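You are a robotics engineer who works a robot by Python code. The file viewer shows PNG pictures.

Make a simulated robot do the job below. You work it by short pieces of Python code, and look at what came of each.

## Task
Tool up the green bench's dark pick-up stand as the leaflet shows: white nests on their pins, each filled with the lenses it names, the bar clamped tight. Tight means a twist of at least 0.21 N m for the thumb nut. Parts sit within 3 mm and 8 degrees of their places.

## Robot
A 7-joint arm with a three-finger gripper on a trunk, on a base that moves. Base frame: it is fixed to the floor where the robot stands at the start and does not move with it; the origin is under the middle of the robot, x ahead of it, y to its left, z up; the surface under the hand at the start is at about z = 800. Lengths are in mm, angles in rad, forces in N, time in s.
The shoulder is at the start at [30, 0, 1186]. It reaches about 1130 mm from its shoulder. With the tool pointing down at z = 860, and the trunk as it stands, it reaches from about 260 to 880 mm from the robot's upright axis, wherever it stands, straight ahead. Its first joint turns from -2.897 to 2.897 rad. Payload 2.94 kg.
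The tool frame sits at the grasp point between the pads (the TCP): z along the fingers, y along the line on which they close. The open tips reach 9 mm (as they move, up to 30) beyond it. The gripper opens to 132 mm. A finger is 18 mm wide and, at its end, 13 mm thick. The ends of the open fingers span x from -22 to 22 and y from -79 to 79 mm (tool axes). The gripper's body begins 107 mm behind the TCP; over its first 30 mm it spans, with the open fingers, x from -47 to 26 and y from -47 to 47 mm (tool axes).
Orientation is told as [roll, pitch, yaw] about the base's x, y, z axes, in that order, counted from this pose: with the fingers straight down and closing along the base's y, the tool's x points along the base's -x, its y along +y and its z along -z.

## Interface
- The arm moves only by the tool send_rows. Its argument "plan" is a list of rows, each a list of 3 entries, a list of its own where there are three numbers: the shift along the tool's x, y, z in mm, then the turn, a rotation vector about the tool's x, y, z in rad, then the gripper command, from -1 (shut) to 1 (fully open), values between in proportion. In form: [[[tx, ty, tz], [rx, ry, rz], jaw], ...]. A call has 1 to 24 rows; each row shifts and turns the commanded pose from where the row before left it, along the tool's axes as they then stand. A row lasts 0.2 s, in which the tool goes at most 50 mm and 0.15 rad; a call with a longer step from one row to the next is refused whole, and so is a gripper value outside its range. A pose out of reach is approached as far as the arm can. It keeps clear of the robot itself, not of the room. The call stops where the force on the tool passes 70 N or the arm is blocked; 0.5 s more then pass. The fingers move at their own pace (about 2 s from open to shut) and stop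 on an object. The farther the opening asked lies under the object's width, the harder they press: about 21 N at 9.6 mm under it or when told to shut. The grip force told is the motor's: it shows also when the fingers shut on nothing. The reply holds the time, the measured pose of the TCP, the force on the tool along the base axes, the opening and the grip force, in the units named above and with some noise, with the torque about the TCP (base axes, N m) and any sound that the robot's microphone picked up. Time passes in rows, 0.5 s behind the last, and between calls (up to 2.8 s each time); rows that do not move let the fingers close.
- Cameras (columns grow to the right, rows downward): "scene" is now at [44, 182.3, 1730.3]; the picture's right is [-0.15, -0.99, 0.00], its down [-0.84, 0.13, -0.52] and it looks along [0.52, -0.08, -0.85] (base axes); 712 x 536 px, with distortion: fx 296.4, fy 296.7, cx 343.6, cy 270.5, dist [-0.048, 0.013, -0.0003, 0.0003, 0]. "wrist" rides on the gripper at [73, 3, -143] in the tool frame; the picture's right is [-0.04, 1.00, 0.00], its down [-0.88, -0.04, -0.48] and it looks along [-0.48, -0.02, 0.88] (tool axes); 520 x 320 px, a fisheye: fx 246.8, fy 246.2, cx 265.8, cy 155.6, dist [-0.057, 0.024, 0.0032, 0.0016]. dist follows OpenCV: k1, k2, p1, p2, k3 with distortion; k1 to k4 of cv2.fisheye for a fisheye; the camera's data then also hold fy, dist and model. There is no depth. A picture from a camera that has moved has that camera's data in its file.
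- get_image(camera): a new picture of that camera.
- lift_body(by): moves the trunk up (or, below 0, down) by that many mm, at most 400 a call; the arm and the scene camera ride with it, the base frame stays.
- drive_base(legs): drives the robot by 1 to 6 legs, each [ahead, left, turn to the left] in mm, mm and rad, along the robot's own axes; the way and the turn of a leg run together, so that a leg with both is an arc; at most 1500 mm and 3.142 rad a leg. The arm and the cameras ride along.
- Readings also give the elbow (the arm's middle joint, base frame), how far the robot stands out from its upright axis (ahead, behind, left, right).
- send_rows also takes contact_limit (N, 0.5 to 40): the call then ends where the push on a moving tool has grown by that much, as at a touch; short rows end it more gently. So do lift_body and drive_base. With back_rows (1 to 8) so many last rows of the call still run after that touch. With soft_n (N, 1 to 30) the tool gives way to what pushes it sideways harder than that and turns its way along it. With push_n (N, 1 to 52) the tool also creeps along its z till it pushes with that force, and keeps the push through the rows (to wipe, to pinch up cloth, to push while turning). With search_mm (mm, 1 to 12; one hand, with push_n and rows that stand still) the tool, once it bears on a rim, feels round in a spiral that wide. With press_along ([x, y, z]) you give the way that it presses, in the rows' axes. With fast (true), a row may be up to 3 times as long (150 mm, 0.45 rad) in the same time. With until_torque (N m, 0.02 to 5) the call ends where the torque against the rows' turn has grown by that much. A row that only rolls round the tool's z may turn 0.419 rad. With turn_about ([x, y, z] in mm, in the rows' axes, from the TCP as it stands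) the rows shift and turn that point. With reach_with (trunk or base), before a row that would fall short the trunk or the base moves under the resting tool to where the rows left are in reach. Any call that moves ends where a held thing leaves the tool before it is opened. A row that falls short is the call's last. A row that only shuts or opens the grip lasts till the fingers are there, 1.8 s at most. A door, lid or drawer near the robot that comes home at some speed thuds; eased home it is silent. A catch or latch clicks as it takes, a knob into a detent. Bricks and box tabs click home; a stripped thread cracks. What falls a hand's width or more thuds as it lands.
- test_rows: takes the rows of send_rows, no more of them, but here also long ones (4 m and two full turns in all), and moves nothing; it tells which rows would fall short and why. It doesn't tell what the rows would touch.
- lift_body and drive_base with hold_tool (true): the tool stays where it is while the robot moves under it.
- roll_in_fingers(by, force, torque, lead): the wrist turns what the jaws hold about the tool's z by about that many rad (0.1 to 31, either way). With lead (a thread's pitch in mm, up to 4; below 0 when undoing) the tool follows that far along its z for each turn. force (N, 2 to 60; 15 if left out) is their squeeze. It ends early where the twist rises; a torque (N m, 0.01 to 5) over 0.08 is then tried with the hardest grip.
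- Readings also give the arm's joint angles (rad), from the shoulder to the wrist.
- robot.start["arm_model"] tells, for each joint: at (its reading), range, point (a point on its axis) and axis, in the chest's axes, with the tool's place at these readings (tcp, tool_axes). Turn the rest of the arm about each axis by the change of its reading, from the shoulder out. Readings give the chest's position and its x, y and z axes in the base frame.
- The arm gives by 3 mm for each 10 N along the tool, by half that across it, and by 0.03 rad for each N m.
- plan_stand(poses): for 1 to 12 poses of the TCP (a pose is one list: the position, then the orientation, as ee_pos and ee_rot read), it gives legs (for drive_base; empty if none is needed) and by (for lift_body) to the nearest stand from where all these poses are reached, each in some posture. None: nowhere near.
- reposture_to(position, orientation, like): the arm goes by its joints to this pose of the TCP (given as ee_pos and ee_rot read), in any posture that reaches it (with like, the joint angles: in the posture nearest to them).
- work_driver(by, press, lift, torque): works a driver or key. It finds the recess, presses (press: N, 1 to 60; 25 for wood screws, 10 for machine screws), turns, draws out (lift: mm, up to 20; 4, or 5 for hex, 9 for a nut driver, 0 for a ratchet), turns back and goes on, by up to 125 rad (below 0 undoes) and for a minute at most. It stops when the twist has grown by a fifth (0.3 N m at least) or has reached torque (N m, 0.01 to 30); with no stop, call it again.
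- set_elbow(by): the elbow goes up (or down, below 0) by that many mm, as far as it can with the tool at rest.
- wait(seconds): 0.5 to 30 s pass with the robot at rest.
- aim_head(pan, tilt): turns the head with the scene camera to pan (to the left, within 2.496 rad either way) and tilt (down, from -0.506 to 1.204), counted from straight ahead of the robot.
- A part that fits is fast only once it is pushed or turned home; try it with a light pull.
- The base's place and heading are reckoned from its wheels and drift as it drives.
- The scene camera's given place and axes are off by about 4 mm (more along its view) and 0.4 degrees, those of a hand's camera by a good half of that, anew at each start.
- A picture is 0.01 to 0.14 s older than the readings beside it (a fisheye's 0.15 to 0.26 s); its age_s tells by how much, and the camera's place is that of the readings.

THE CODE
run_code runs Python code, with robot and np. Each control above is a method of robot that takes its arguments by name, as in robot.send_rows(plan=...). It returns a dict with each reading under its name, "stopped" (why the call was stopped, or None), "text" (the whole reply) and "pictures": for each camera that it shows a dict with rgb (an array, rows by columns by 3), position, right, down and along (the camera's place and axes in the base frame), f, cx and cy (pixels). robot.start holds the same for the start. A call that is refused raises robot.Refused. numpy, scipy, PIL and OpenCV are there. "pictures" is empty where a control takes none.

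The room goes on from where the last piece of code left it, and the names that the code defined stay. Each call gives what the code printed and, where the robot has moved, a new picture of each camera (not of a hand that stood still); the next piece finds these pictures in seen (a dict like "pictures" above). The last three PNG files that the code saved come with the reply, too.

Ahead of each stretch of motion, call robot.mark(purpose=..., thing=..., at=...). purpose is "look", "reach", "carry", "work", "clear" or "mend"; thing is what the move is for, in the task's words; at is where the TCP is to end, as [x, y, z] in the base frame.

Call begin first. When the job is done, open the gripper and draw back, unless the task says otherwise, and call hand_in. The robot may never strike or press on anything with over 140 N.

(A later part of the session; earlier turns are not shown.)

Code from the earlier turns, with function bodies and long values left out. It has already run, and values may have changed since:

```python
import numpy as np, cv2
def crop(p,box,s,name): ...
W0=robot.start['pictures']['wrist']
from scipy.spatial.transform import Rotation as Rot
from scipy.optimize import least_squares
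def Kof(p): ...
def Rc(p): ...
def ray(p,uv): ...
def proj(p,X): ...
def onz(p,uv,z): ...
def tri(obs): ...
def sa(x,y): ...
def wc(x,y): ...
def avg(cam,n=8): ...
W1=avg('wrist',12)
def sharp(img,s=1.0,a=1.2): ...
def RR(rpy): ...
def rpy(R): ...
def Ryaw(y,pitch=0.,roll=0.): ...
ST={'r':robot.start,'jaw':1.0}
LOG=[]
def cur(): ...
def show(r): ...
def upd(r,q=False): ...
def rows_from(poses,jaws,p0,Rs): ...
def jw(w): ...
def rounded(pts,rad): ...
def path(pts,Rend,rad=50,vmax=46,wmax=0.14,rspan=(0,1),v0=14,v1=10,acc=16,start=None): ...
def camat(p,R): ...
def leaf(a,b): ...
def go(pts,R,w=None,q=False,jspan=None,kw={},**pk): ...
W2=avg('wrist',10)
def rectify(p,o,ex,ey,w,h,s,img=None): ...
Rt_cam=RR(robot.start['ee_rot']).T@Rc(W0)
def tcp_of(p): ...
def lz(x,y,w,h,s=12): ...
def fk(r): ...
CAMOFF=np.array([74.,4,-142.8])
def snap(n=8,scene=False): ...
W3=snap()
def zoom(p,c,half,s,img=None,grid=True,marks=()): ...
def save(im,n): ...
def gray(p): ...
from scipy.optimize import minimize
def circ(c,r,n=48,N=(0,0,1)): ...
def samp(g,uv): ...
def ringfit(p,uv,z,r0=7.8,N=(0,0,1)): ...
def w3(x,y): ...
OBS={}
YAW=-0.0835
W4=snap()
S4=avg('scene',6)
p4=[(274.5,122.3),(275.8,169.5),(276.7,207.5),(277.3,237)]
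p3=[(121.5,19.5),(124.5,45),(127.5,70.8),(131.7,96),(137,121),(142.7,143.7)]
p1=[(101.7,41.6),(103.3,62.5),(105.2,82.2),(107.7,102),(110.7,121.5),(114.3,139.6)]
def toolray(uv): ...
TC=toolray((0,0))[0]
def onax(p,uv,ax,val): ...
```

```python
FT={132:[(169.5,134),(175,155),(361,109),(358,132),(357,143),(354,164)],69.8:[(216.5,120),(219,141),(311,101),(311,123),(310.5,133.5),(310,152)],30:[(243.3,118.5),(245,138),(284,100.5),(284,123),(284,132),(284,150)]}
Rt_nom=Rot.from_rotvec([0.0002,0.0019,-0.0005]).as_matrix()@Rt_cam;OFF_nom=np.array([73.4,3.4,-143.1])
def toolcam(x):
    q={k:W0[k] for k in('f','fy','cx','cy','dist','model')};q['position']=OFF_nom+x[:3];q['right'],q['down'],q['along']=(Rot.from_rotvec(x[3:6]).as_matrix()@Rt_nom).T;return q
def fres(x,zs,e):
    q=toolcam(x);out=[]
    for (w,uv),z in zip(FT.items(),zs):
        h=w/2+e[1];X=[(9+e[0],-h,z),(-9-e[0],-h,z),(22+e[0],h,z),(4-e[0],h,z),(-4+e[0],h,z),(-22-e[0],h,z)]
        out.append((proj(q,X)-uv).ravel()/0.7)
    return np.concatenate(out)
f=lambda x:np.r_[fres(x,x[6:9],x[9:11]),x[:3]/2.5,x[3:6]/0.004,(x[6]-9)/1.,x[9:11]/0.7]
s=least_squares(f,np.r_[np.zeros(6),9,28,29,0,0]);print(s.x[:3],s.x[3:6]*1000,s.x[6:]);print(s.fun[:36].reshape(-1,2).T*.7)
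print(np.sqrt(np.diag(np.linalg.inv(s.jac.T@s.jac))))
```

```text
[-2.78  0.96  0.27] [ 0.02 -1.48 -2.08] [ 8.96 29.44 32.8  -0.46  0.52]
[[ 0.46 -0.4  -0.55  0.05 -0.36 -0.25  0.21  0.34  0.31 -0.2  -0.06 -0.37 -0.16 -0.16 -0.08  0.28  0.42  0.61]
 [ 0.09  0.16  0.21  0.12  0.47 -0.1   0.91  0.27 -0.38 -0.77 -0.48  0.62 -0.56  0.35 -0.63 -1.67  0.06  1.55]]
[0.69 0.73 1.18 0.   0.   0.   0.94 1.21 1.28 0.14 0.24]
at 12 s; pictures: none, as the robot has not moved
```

```python
f=lambda x:np.r_[fres(x,x[6:9],x[9:11]),x[:3]/2.5,x[3:6]/0.004,(x[6]-9)/.5,(x[8]-30)/.5,x[9:11]/0.7]
s=least_squares(f,np.r_[np.zeros(6),9,28,29,0,0]);print(s.x[:3],s.x[3:6]*1000,s.x[6:])
CX=s.x[:6].copy()
def cal(W,mode='tcp',x=None):
    x=CX if x is None else x
    q=dict(W)
    if mode=='tcp': p,R=W['tcp']
    else: R=Rc(W)@Rt_nom.T;p=W['position']-R@OFF_nom
    t=toolcam(x);q['position']=p+R@t['position'];q['right'],q['down'],q['along']=(R@Rc(t)).T;return q
for mode in('tcp','cam'):
    A,B,C=[cal(W,mode) for W in(W1,W3,W4)]
    for i in range(4): print(mode,i,*tri([(C,p4[i]),(B,p3[i]),(A,p1[i])]),onz(C,p4[i],830))
    for k in('h1','h6'): print(k,*tri([(A,OBS[k][0][1]),(B,OBS[k][1][1])]))
C=cal(W4)
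save(zoom(C,(275,145),(30,45),11,marks=[proj(C,circ(onz(C,p4[i],830)-[0,0,dz],r)) for i in(0,1) for dz,r in((0,5),(1,6),(20,6))]),'a.png')
```

```text
[-2.86  0.94  0.16] [ 0.3  -3.63 -2.58] [ 8.4  28.14 30.59 -0.5   0.34]
tcp 0 [ 361.99 -259.73  829.92] [array([ 0. , -0.2]), array([ 0.3, -0.1]), array([-0.2,  0.1])] [ 362.19 -259.77  830.  ]
tcp 1 [ 412.33 -263.72  829.31] [array([ 0.2, -0.3]), array([0.1, 0.2]), array([-0.2, -0. ])] [ 412.29 -263.97  830.  ]
tcp 2 [ 461.33 -267.84  830.37] [array([ 0.2, -0.4]), array([ 0.3, -0.2]), array([-0.3,  0.3])] [ 462.23 -268.09  830.  ]
tcp 3 [ 510.72 -272.09  830.64] [array([-0. , -0.1]), array([ 0.3, -0.3]), array([-0.2,  0.2])] [ 511.63 -272.13  830.  ]
h1 [500.26 263.42 947.56] [array([0.1, 0.6]), array([-0.1, -0.6])]
h6 [478.39  -0.3  949.74] [array([0.1, 0.4]), array([-0.2, -0.5])]
cam 0 [ 362.47 -259.13  829.6 ] [array([ 0.3, -0.9]), array([0.6, 0. ]), array([-0.6,  0.3])] [ 363.13 -259.47  830.  ]
cam 1 [ 412.83 -263.03  829.19] [array([ 0.5, -0.9]), array([0.3, 0.3]), array([-0.5,  0.1])] [ 413.33 -263.64  830.  ]
cam 2 [ 461.81 -267.09  830.36] [array([ 0.5, -0.9]), array([ 0.4, -0.1]), array([-0.6,  0.5])] [ 463.39 -267.74  830.  ]
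cam 3 [ 511.19 -271.3   830.7 ] [array([ 0.3, -0.5]), array([ 0.4, -0.1]), array([-0.5,  0.3])] [ 512.92 -271.77  830.  ]
h1 [500.36 265.45 946.48] [array([0. , 0.2]), array([-0. , -0.2])]
h6 [478.85   0.31 946.69] [array([0. , 0.1]), array([-0.1, -0.2])]
at 12 s; pictures: a.png
```

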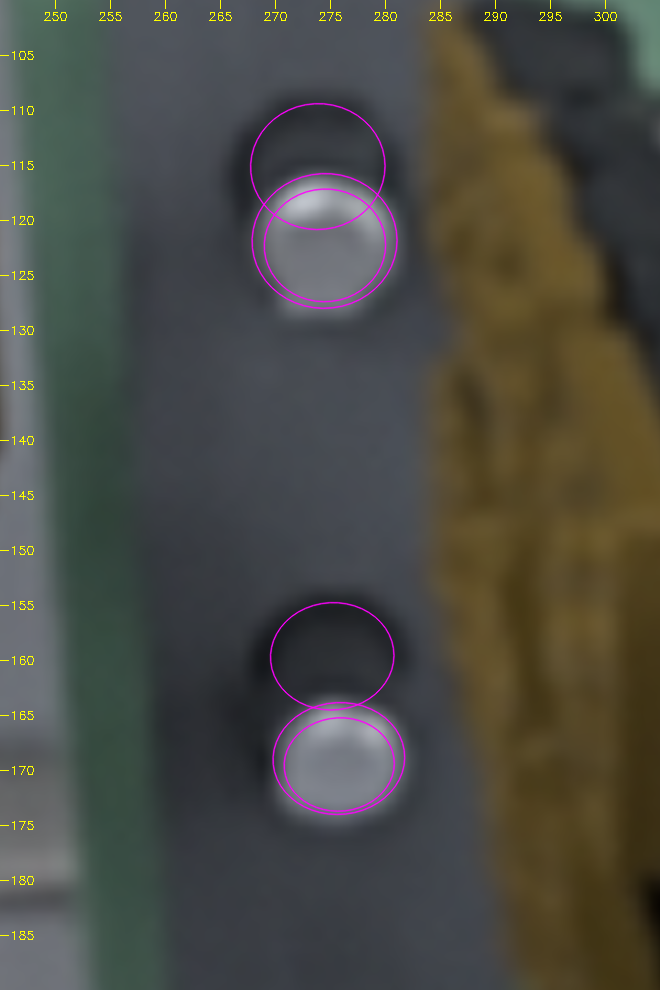

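```python
PIN=[np.array([362.2,-259.8,830.])+50*i*np.array([np.cos(YAW),np.sin(YAW),0]) for i in range(6)]
EX=np.array([np.cos(YAW),np.sin(YAW),0]);EY=np.array([-np.sin(YAW),np.cos(YAW),0]);EZ=np.array([0,0,1.])
RD=Ryaw(YAW)
t=PIN[0]-EY*0.8+EZ*18.5
robot.mark(purpose='reach',thing='pin',at=t.tolist())
r=go([t+EZ*22,t],RD,w=24,rad=15,vmax=20,v0=10,v1=5,acc=6)
W5=snap();C=cal(W5);print(t)
save(zoom(C,(265,135),(45,45),11,marks=[proj(C,circ(PIN[i]-[0,0,dz],r)) for i in(0,1) for dz,r in((0,5),(20,6))]),'a.png')
```

```text
t 13.3 pos [364.2, -259.7, 848.4] rot [0.002, -0.003, -0.084] F [0.3, 1.2, 0.2] T [-0.02, 0.01, 0.03] w 24.3 ff 0.2 stop: None
   > joints allow a turn about the tool's z of: [3.491, -2.443]
[ 362.13 -260.6   848.5 ]
at 13 s; pictures: scene, wrist, a.png
```

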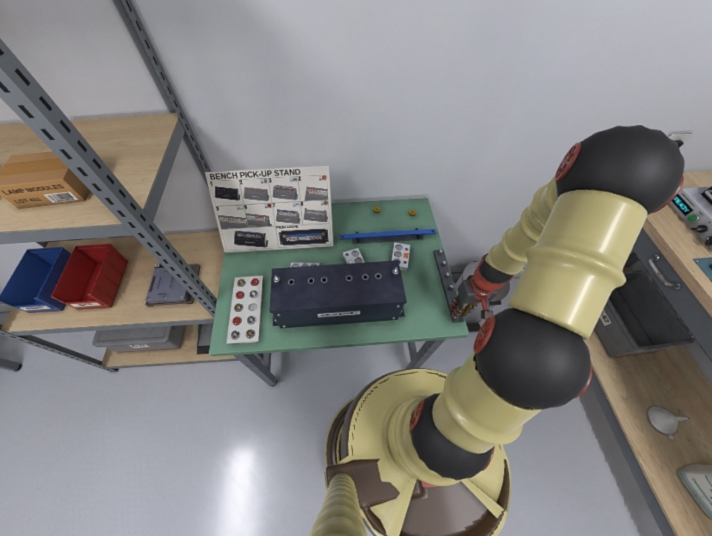

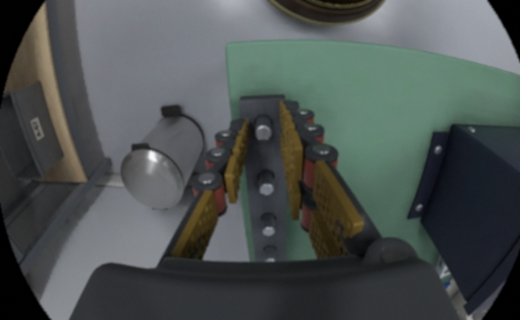

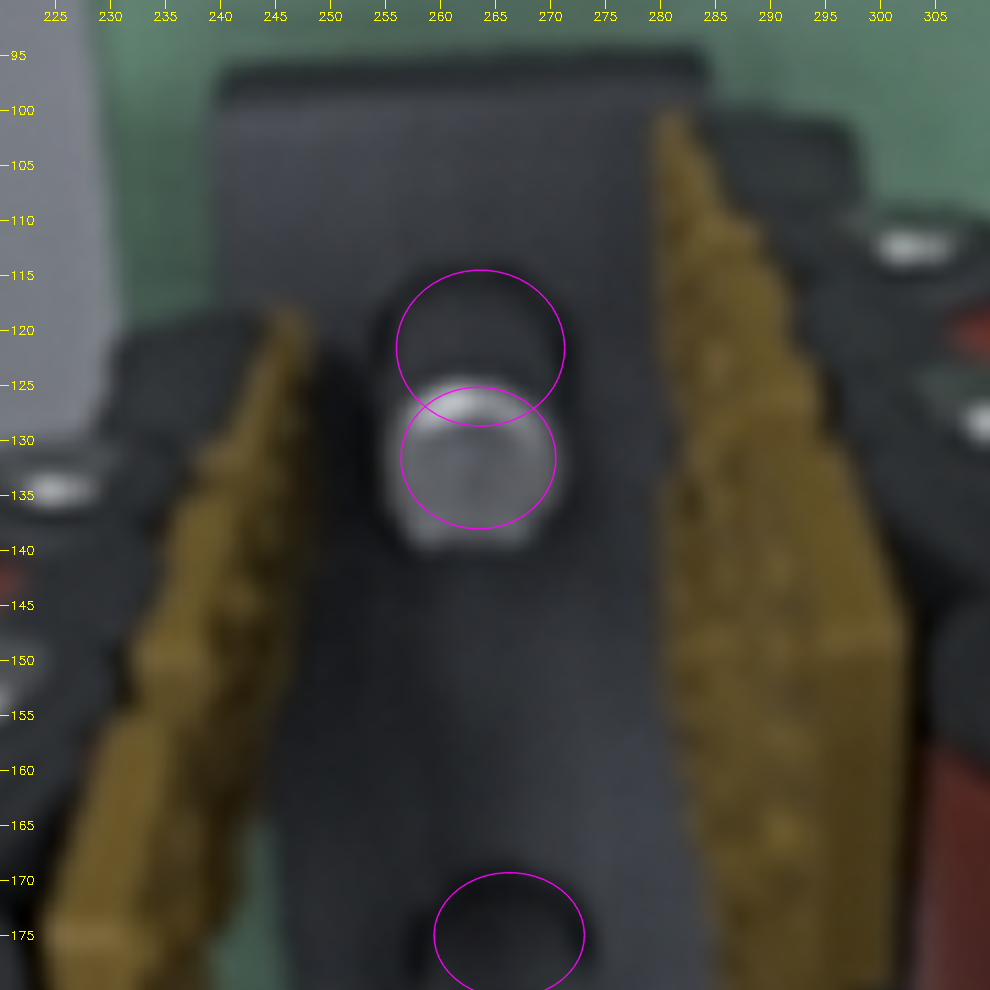

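```python
def step(d,jaw=None,n=1,rv=(0,0,0)):
    p,R=cur();j=ST['jaw'] if jaw is None else jaw
    return [[list(map(float,R.T@np.array(d,float)/n)),list(map(float,R.T@np.array(rv,float)/n)),float(j)] for _ in range(n)]
def send(rows,q=False,**kw):
    r=robot.send_rows(plan=rows,**kw);ST['jaw']=rows[-1][2];return upd(r,q)
Z3=[0.,0.,0.]
r=send(step(t-cur()[0])+[[Z3,Z3,-1.]])
W6=snap();C=cal(W6)
save(zoom(C,(265,135),(45,45),11,marks=[proj(C,circ(PIN[i]-[0,0,dz],r)) for i in(0,1) for dz,r in((0,5),(20,6))]),'a.png')
```

```text
t 14.4 pos [361.0, -261.1, 849.6] rot [0.002, -0.003, -0.084] F [0.8, -0.3, -0.1] T [-0.02, -0.04, 0.0] w 10.1 ff 21.6 stop: None
   > joints allow a turn about the tool's z of: [3.491, -2.269]
at 14 s; pictures: scene, wrist, a.png
```

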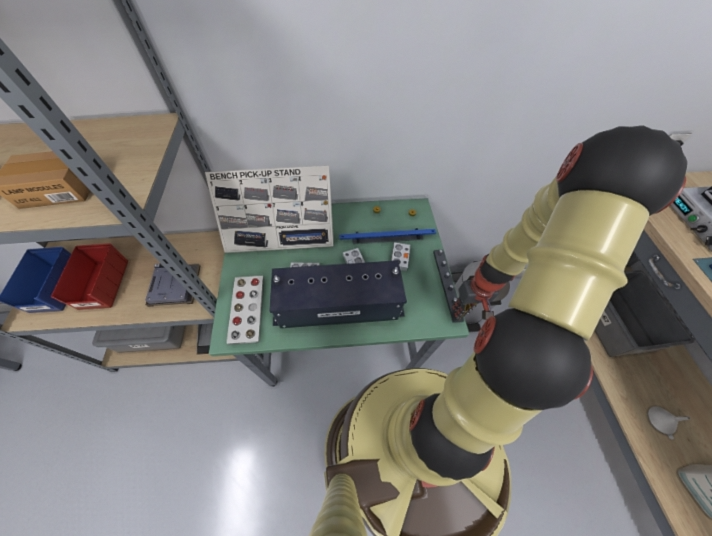

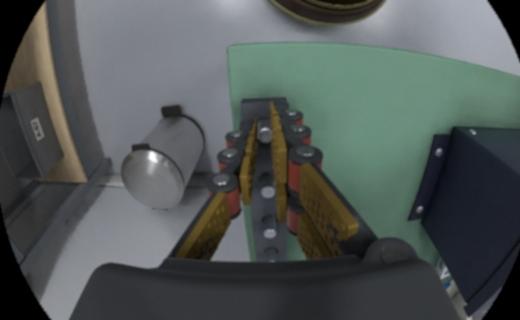

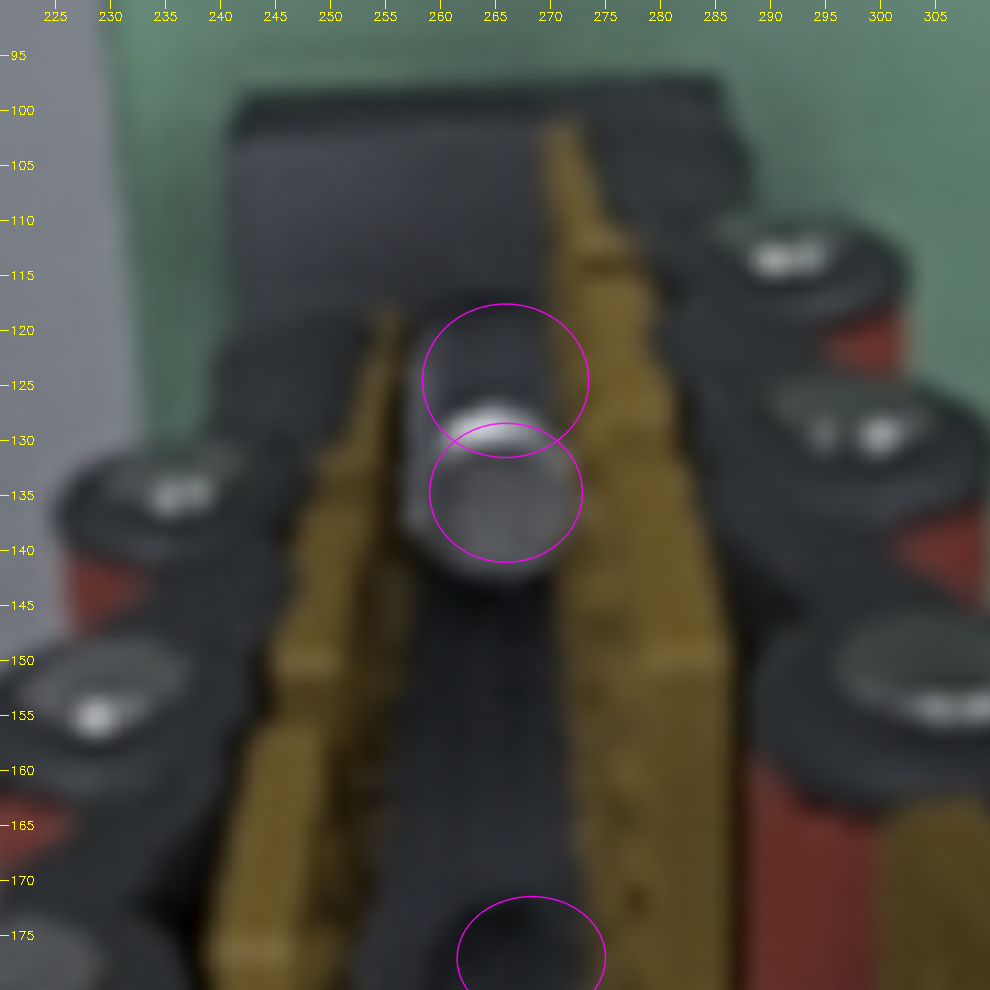

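```python
A,B=cal(W1,'cam'),cal(W3,'cam')
H={k:tri([(A,OBS[k][0][1]),(B,OBS[k][1][1])])[0] for k in OBS};print(H)
p=cur()[0];t=np.array([H['h1'][0],H['h1'][1]-1.5,1012])
robot.mark(purpose='carry',thing='pin',at=[t[0],t[1],985])
r=go([p+EZ*190,[t[0]-15,t[1]-60,1045],t+EZ*18,t],RD,rad=[130,40,15],v0=8,v1=8,acc=12)
W7=snap();C=cal(W7)
save(zoom(C,(200,130),(130,60),5,marks=[proj(C,circ(H[k],8.5)) for k in H]),'a.png')
save(zoom(C,(265,130),(45,45),11,marks=[proj(C,circ(H[k],8.5)) for k in H]),'b.png')
```

```text
{'h1': array([500.36, 265.45, 946.48]), 'h2': array([495.36, 205.5 , 946.81]), 'h3': array([492.22, 165.6 , 946.97]), 'h4': array([486.08,  89.91, 947.13]), 'h5': array([482.03,  40.18, 946.87]), 'h6': array([478.85,   0.31, 946.69])}
t 19.2 pos [500.8, 263.0, 1012.7] rot [-0.003, 0.0, -0.083] F [0.2, -0.5, -0.3] T [0.0, 0.0, -0.02] w 10.1 ff 21.1 stop: None
   > joints allow a turn about the tool's z of: [2.269, -3.491]
at 19 s; pictures: scene, wrist, a.png, b.png
```

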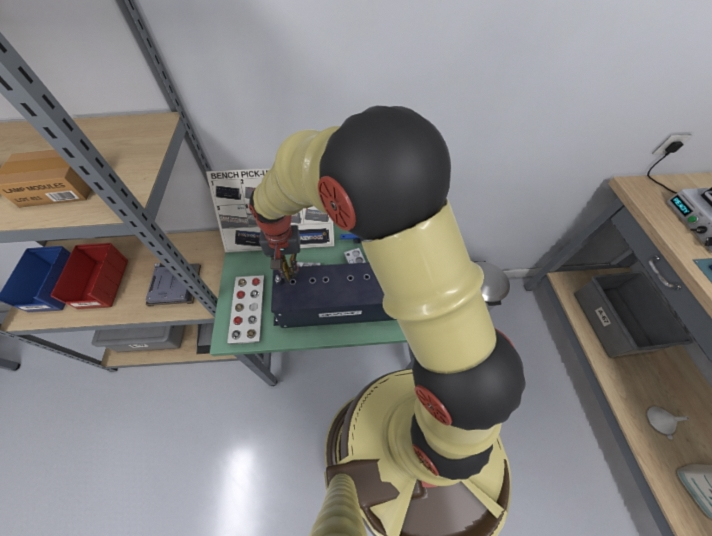

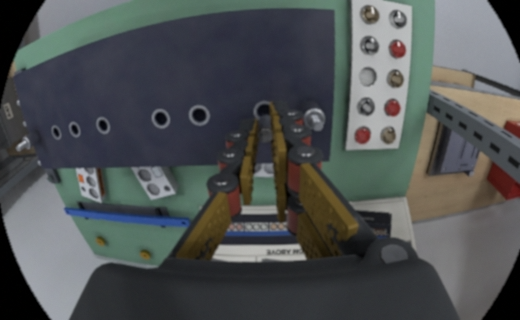

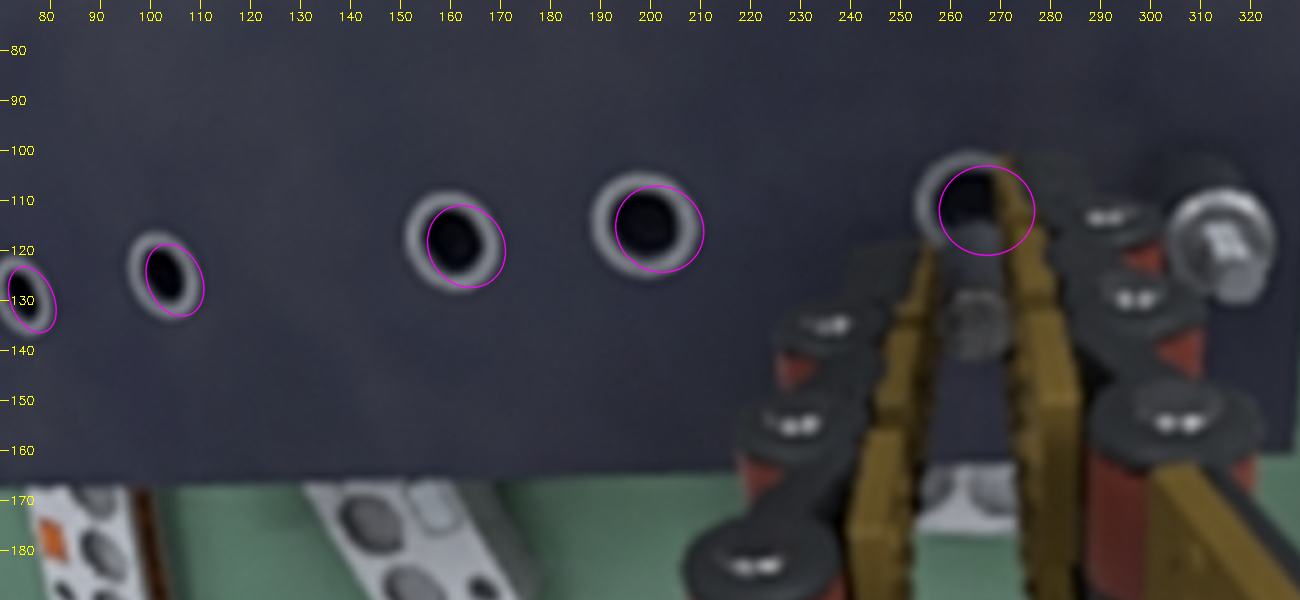

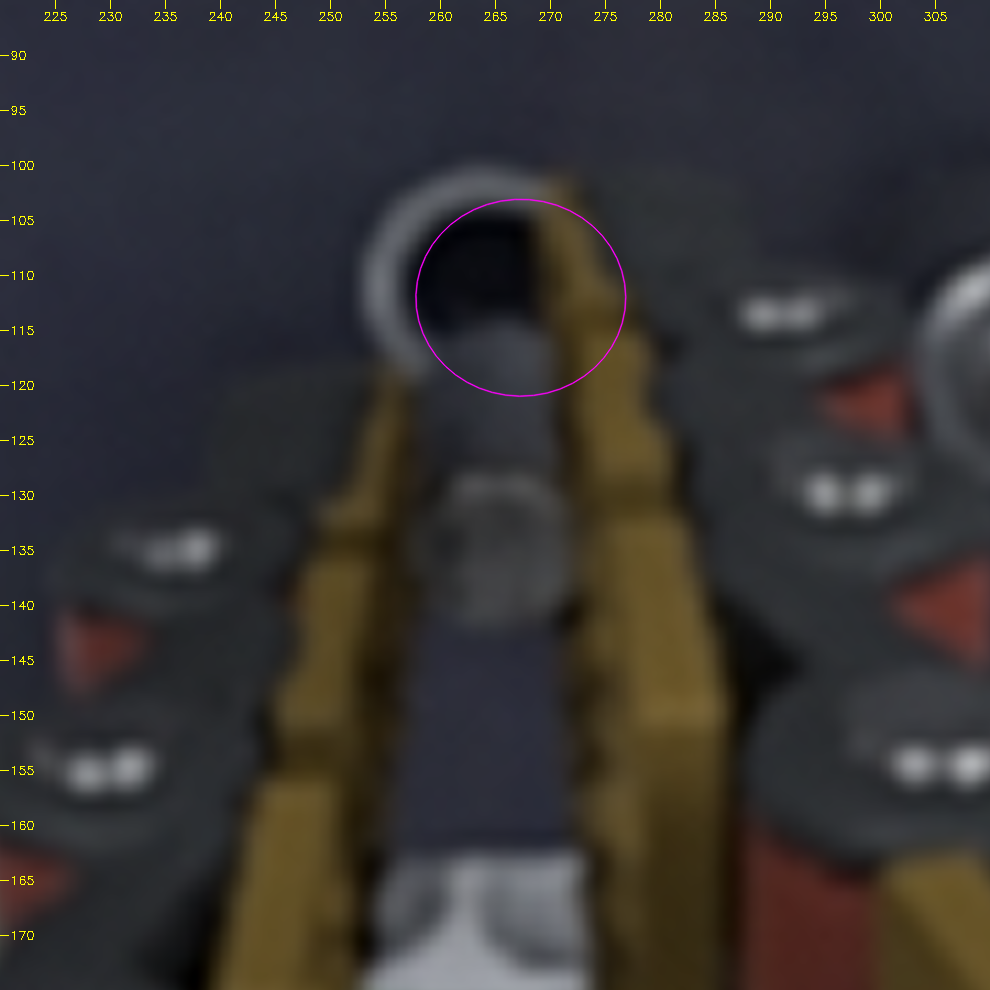

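```python
HS={'h1':0.,'h2':-60.,'h3':-100.,'h4':-176.,'h5':-226.,'h6':-266.}
def standpts(x): # x,y,z of h1, yaw
    ey=np.array([-np.sin(x[3]),np.cos(x[3]),0]);return {k:np.array(x[:3])+ey*v for k,v in HS.items()}
def fitstand(C,keys,x0,zs=3.):
    P=standpts(x0);uv={k:ringfit(C,proj(C,P[k]),x0[2],8.5)[0] for k in keys}
    def f(x):
        P=standpts(x);return np.r_[np.concatenate([(proj(C,P[k])-uv[k])/0.2 for k in keys]),(x[2]-x0[2])/zs,(x[3]-x0[3])/0.005]
    s=least_squares(f,x0);return s.x,s.fun[:-2]*.2,uv
x0=np.array([499.5,263.3,947.5,YAW])
for mode in('tcp','cam'):
    for W,keys in((W1,list(HS)),(W3,list(HS)),(W7,['h2','h3','h4','h5','h6']),(W7,['h2','h3'])):
        x,e,uv=fitstand(cal(W,mode),keys,x0);print(mode,x[:3],round(x[3],4),e)
C=cal(W7);print('h1 direct',onz(C,(264.4,110.8),947.5))
T=toolcam(CX)
for z in(19,20,21): print('pin top',onax(T,(265.3,135),2,z))
for z in(46,48,50,52): print('pin bottom near edge',onax(T,(265,114),2,z))
```

```text
tcp [499.6  263.64 946.42] -0.0799 [-0.01  0.01  0.    0.08  0.01 -0.04  0.03 -0.04 -0.01  0.01 -0.03 -0.02]
tcp [501.41 265.11 946.35] -0.083 [ 0.07 -0.   -0.01  0.03 -0.02 -0.01 -0.05 -0.02 -0.02 -0.    0.04  0.  ]
tcp [498.7  262.78 947.48] -0.0817 [-0.03 -0.02  0.02  0.02  0.06  0.03  0.02  0.01 -0.08 -0.04]
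tcp [498.77 262.86 947.67] -0.0833 [-0.    0.01  0.   -0.01]
cam [500.   265.31 946.53] -0.0805 [-0.02  0.01  0.01  0.07  0.02 -0.03  0.03 -0.05 -0.01  0.01 -0.03 -0.01]
cam [500.67 265.52 946.67] -0.0813 [ 0.05  0.   -0.01  0.04 -0.02 -0.   -0.03 -0.02 -0.01 -0.    0.02 -0.01]
cam [497.65 264.66 946.93] -0.0802 [-0.02 -0.01  0.01  0.03  0.05  0.03  0.01 -0.   -0.07 -0.05]
cam [497.78 264.74 947.13] -0.0827 [ 0.01  0.03 -0.01 -0.03]
h1 direct [498.47 263.09 947.5 ]
pin top [-0.88  0.89 19.  ]
pin top [-1.32  0.87 20.  ]
pin top [-1.76  0.84 21.  ]
pin bottom near edge [ 5.86  0.85 46.  ]
pin bottom near edge [ 5.17  0.82 48.  ]
pin bottom near edge [ 4.49  0.78 50.  ]
pin bottom near edge [ 3.81  0.74 52.  ]
at 19 s; pictures: none, as the robot has not moved
```

```python
x,e,uv=fitstand(cal(W7),['h2','h3','h4','h5','h6'],x0);P=standpts(x)
PINT=np.array([-1.,0.85,49.5])
t=P['h1']+EZ*3-cur()[1]@PINT
r=send(step(t-cur()[0],n=2)+step([0,0,0]));print(t)
W8=snap();C=cal(W8)
x,e,uv=fitstand(C,['h2','h3','h4','h5','h6'],x);P=standpts(x);print(x,e)
print('hole - pin end',P['h1']-(cur()[0]+cur()[1]@PINT))
save(zoom(C,(265,130),(45,45),11,marks=[proj(C,circ(P[k],8.5)) for k in H]),'b.png')
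```

```text
t 19.9 pos [497.3, 263.4, 997.8] rot [-0.004, 0.0, -0.083] F [0.5, -1.6, -0.6] T [0.0, 0.03, 0.02] w 10.1 ff 20.7 stop: None
   > joints allow a turn about the tool's z of: [2.269, -3.491]
[497.64 262.16 999.98]
[497.78 264.42 944.56  -0.08] [-0.03 -0.02  0.05  0.    0.05  0.03 -0.04  0.01 -0.05 -0.01]
hole - pin end [-0.57  0.45 -3.74]
at 20 s; pictures: scene, wrist, b.png
```

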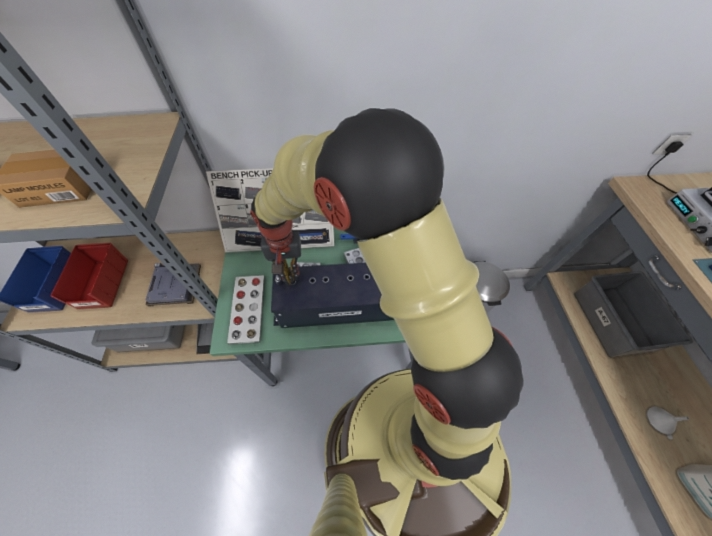

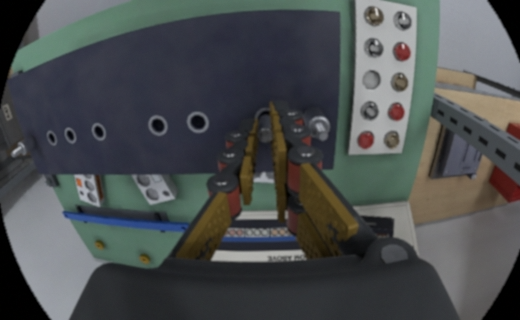

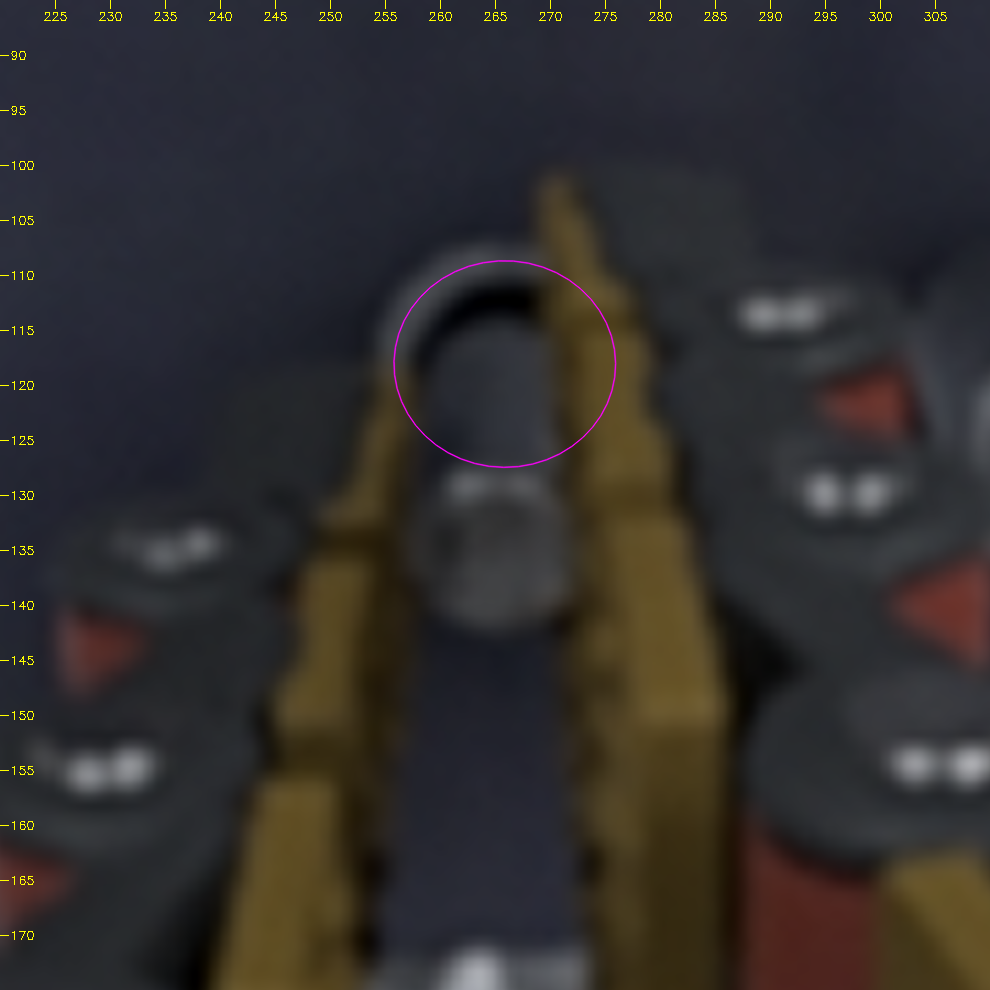

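```python
xc,e,uv=fitstand(cal(W8,'cam'),['h2','h3','h4','h5','h6'],x);print('cam',xc)
for W in (W5,W6,W7,W8):
    p,R=W['tcp'];print(p,R.T@(W['position']-p),np.round(Rot.from_matrix(R.T@Rc(W)@Rt_nom.T).as_rotvec()*1000,1))
robot.mark(purpose='work',thing='pin',at=[497,263.5,980])
r=send(step([-0.5,0.3,-2])+step([0,0,-18],n=6),contact_limit=8)
W9=snap();C=cal(W9)
x9,e,uv=fitstand(C,['h2','h3','h4','h5','h6'],x);P=standpts(x9);print(x9,e)
print('hole - pin end',P['h1']-(cur()[0]+cur()[1]@PINT))
save(zoom(C,(265,130),(45,45),11,marks=[proj(C,circ(P[k],8.5)) for k in H]),'b.png')
```

```text
cam [498.41 265.61 944.33  -0.08]
[ 364.2 -259.7  848.4] [  72.97    3.14 -143.51] [-3.5  1.3 -4.2]
[ 361.  -261.1  849.6] [  72.85    2.85 -142.81] [-2.6  1.8 -1.7]
[ 500.8  263.  1012.7] [  74.72    5.2  -142.22] [ 0.9 -0.9 -1.4]
[497.3 263.4 997.8] [  72.57    4.53 -143.22] [-0.5  2.  -0.9]
t 22.0 pos [497.4, 263.2, 985.6] rot [-0.004, 0.0, -0.083] F [1.1, -0.6, 1.0] T [0.0, -0.03, 0.03] w 10.1 ff 20.5 stop: stopped in row 7: the force on the tool changed by as much as was asked; the commanded pose now lies on the row's line, as far along as the tool got
   > joints allow a turn about the tool's z of: [2.269, -3.491]
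   > stopped in row 7: the force on the tool changed by as much as was asked; the commanded pose now lies on the row's line, as far along as the tool got
[498.51 263.04 947.16  -0.08] [-0.07  0.    0.06 -0.02  0.07  0.01  0.01 -0.   -0.07  0.01]
hole - pin end [ 0.06 -0.73 11.06]
at 22 s; pictures: scene, wrist, b.png
```

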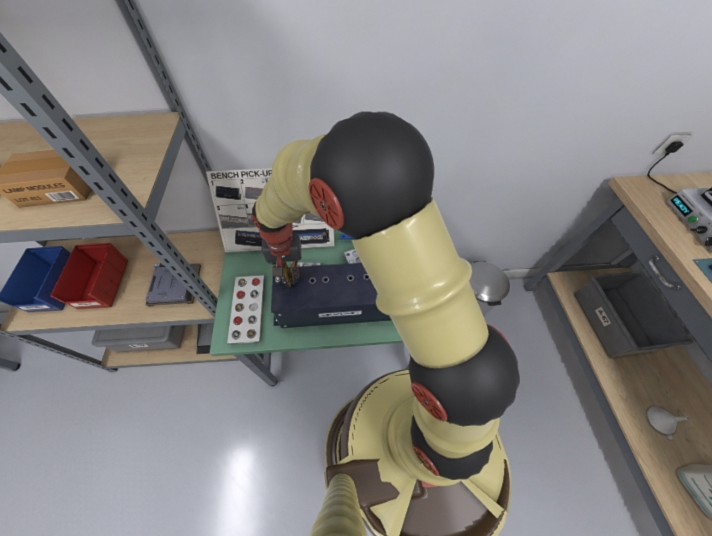

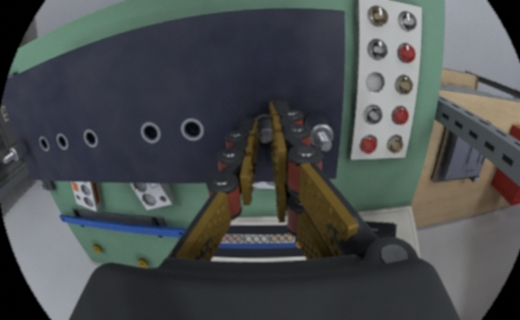

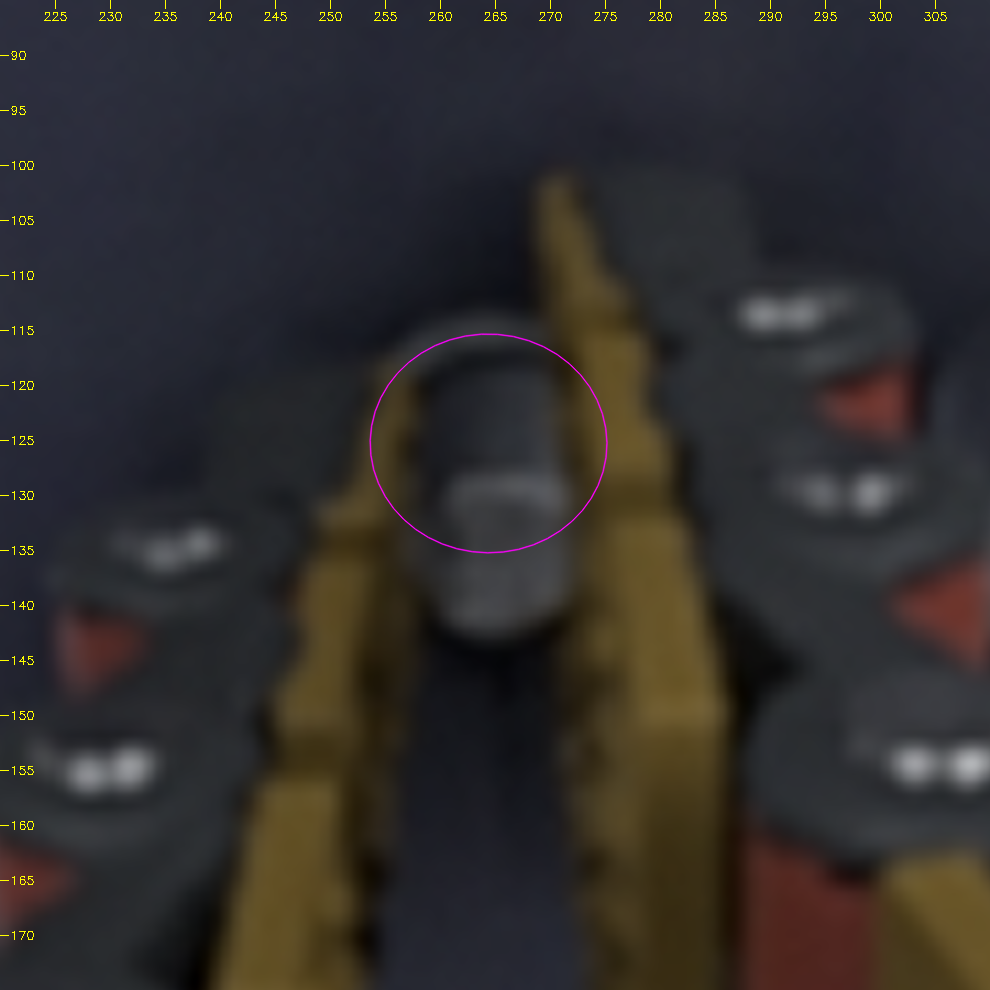

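```python
r=send(step([0,0,0],n=5),push_n=18)
W10=snap();C=cal(W10)
x9,e,uv=fitstand(C,['h2','h3','h4','h5','h6'],x9);P=standpts(x9);print(x9,e)
print('hole - pin end',P['h1']-(cur()[0]+cur()[1]@PINT))
save(np.hstack([zoom(cal(W9),(265,130),(25,30),12),zoom(C,(265,130),(25,30),12,marks=[proj(C,circ(P[k],8.5)) for k in H])]),'b.png')
```

```text
t 23.2 pos [497.9, 263.3, 985.1] rot [-0.003, -0.002, -0.083] F [-1.1, -2.9, 16.2] T [-0.01, 0.08, -0.02] w 10.1 ff 21.6 stop: None
   > mean force: [-1.11, -2.48, 15.17]
   > joints allow a turn about the tool's z of: [2.269, -3.491]
[498.73 263.06 947.2   -0.08] [-0.04  0.02  0.04 -0.03  0.04 -0.   -0.01 -0.01 -0.04  0.03]
hole - pin end [-0.32 -0.85 11.6 ]
at 23 s; pictures: scene, wrist, b.png
```

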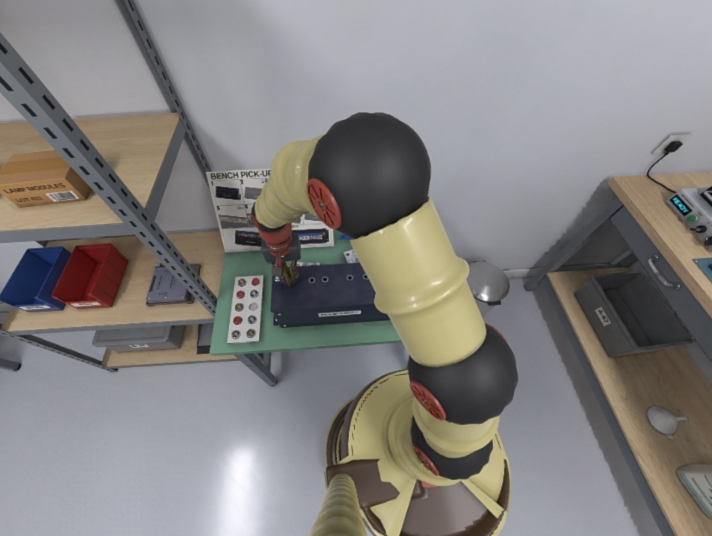

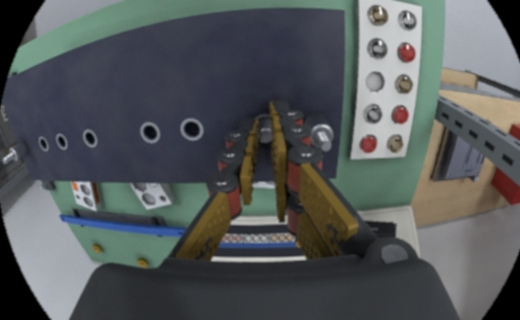

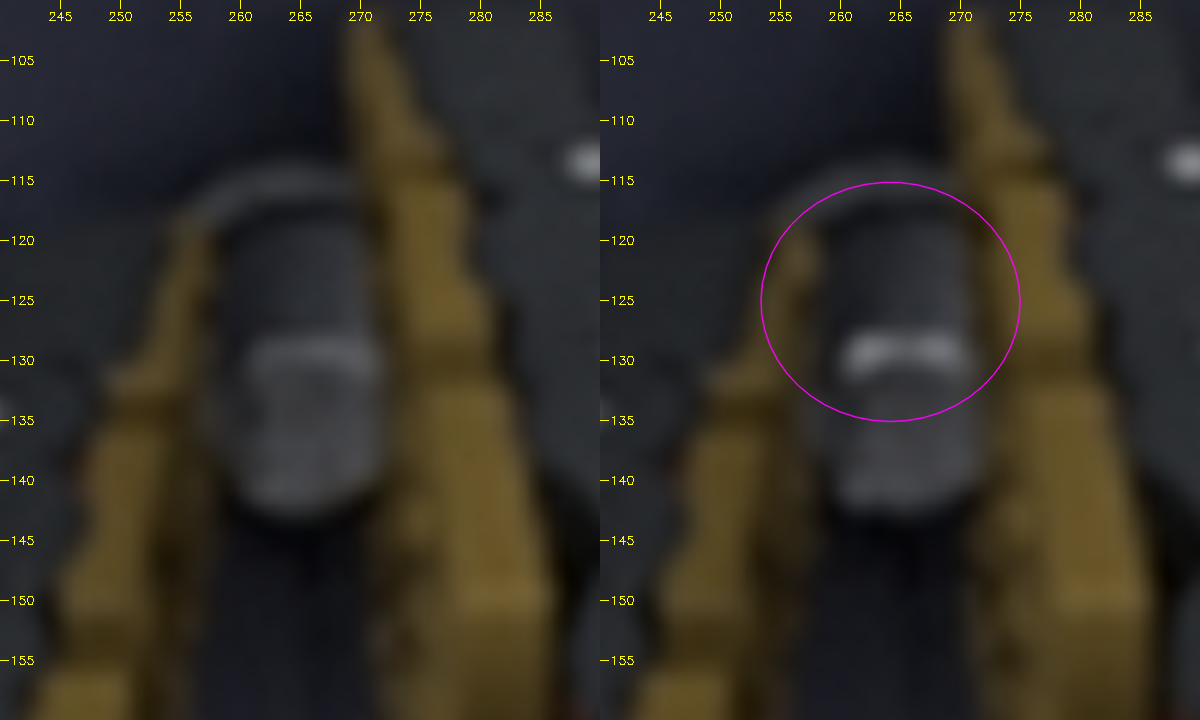

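```python
def discfit(C,c0,rin,rout,sign=1,g=None,fitz=False):
    g=gray(C) if g is None else g
    def f(x):
        c=[x[0],x[1],c0[2]]
        return -sign*(samp(g,proj(C,circ(c,rin,41)[:-1])).mean()-samp(g,proj(C,circ(c,rout,41)[:-1])).mean())
    best=min(((f([c0[0]+a,c0[1]+b]),a,b) for a in np.arange(-5,5.1,1) for b in np.arange(-5,5.1,1)))
    s=np.array([c0[0]+best[1],c0[1]+best[2]])
    x=minimize(f,s,method='Nelder-Mead',options=dict(xatol=.01,fatol=.001,initial_simplex=s+np.r_[np.zeros((1,2)),np.eye(2)*.7])).x
    return np.array([x[0],x[1],c0[2]]),-f(x)
for W in(W4,W5): print([discfit(cal(W),PIN[i],4.6,6.8) for i in range(3)])
def release(w=24,up=3.5,thing='pin'):
    robot.mark(purpose='clear',thing=thing,at=(cur()[0]+EZ*40).tolist())
    return send(step([0,0,up])+[[Z3,Z3,jw(w)]],q=True)
def topin(i):
    p=cur()[0];t=PIN[i]-EY*0.85-EX*1.0+EZ*42
    robot.mark(purpose='reach',thing='pin',at=(t-EZ*23).tolist())
    zc=1050
    r=go([[p[0],p[1],zc],[t[0],t[1],zc],t],RD,rad=[55,110],v0=10,v1=8,acc=14)
    W=snap(6);C=cal(W)
    fits=[discfit(C,PIN[j],4.6,6.8) for j in range(i,min(i+2,6))]
    print([(f[0]-PIN[j],f[1]) for f,j in zip(fits,range(i,6))])
    save(zoom(C,(265,135),(45,45),9,marks=[proj(C,circ(f[0],5.5)) for f in fits]),'a.png')
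    return fits[0][0]
r=release();show(r)
pc=topin(1)
```

```text
[(array([ 361.99, -259.62,  830.  ]), np.float32(49.828217)), (array([ 411.79, -263.84,  830.  ]), np.float32(48.937317)), (array([ 462.  , -268.02,  830.  ]), np.float32(37.888664))]
[(array([ 362.52, -260.32,  830.  ]), np.float32(57.455284)), (array([ 412.27, -264.12,  830.  ]), np.float32(51.2977)), (array([ 461.86, -268.37,  830.  ]), np.float32(41.72113))]
t 24.4 pos [496.2, 265.4, 982.1] rot [-0.004, -0.002, -0.083] F [0.6, -0.6, 0.1] T [0.01, -0.02, 0.0] w 24.1 ff 0.1 stop: None
   > joints allow a turn about the tool's z of: [2.269, -3.491]
t 29.2 pos [413.6, -264.9, 870.0] rot [-0.002, 0.003, -0.082] F [0.1, -0.2, 0.8] T [-0.05, 0.02, -0.01] w 24.1 ff 0.0 stop: None
   > joints allow a turn about the tool's z of: [3.491, -2.443]
[(array([ 0.69, -0.37,  0.  ]), np.float32(48.52768)), (array([ 1.9 , -0.24,  0.  ]), np.float32(47.008644))]
at 29 s; pictures: scene, wrist, a.png
```

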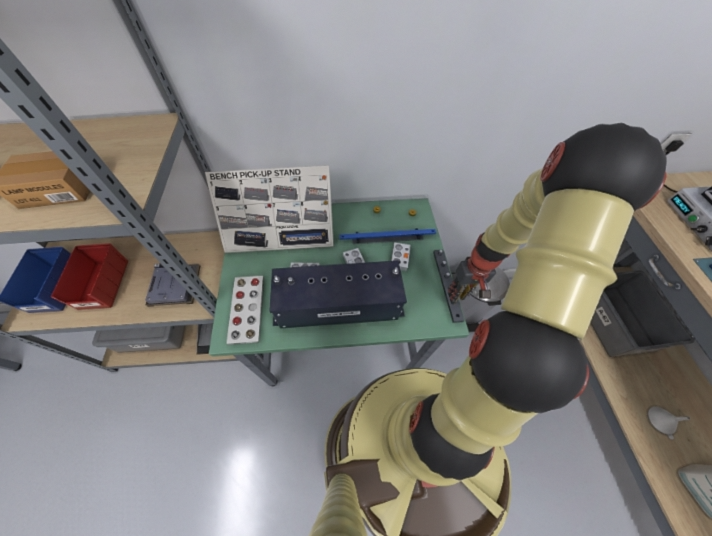

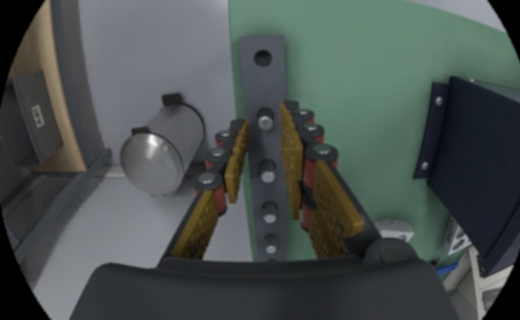

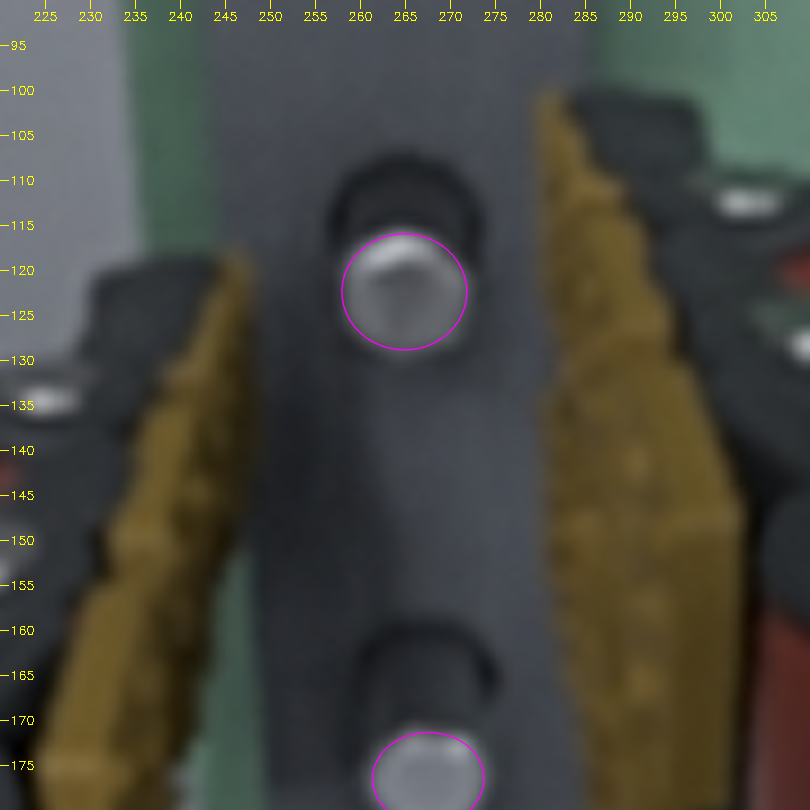

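```python
def pinhand(C):
    T=dict(C);T.update({k:toolcam(CX)[k] for k in('position','right','down','along')})
    return T
def carry_pin(pc,key,zc=1060):
    t=pc-EY*0.85-EX*1.0+EZ*19.3
    r=send(step(t-cur()[0],n=3)+[[Z3,Z3,-1.]])
    assert 9<r['width']<11.5 and not r['stopped']
    p=cur()[0];t=HP[key]-RD@PINT+EZ*12
    robot.mark(purpose='carry',thing='pin',at=(t-EZ*24).tolist())
    r=go([[p[0],p[1],zc],[t[0],t[1],zc],t],RD,rad=[130,45],v0=8,v1=6,acc=14)
    return lookhole(key)
def lookhole(key):
    global XS
    W=snap(6);C=cal(W);ks=list(HS);keys=ks[ks.index(key)+1:]
    if len(keys)>=2:
        XS,e,uv=fitstand(C,keys,XS0);P=standpts(XS);print(XS,e)
    else: P=standpts(XS0)
    d=P[key]-(cur()[0]+cur()[1]@PINT);print('hole - pin end',d)
    save(zoom(C,(265,125),(110,35),6,marks=[proj(C,circ(P[k],8.5)) for k in P]+[proj(toolcam(CX),circ([PINT[0],PINT[1],z],r)) for z,r in((19.5,5.5),(48.5,6))]),'a.png')
    return d
XS0=np.array([498.7,263.3,947.,-0.0815]);HP=standpts(XS0)
d=carry_pin(pc,'h2',1045)
```

```text
t 31.1 pos [410.5, -265.5, 849.6] rot [0.0, 0.007, -0.084] F [-0.2, 0.7, -0.1] T [0.02, 0.03, 0.01] w 10.8 ff 21.3 stop: None
   > joints allow a turn about the tool's z of: [3.491, -2.443]
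t 35.7 pos [491.3, 201.0, 1010.6] rot [0.0, 0.001, -0.085] F [0.3, 0.6, -0.6] T [0.0, -0.04, -0.02] w 10.8 ff 21.5 stop: None
   > joints allow a turn about the tool's z of: [2.443, -3.491]
[498.43 264.79 949.62  -0.08] [-0.01 -0.   -0.02 -0.02  0.03  0.03  0.01 -0.01]
hole - pin end [  1.19   3.23 -11.48]
at 36 s; pictures: scene, wrist, a.png
```

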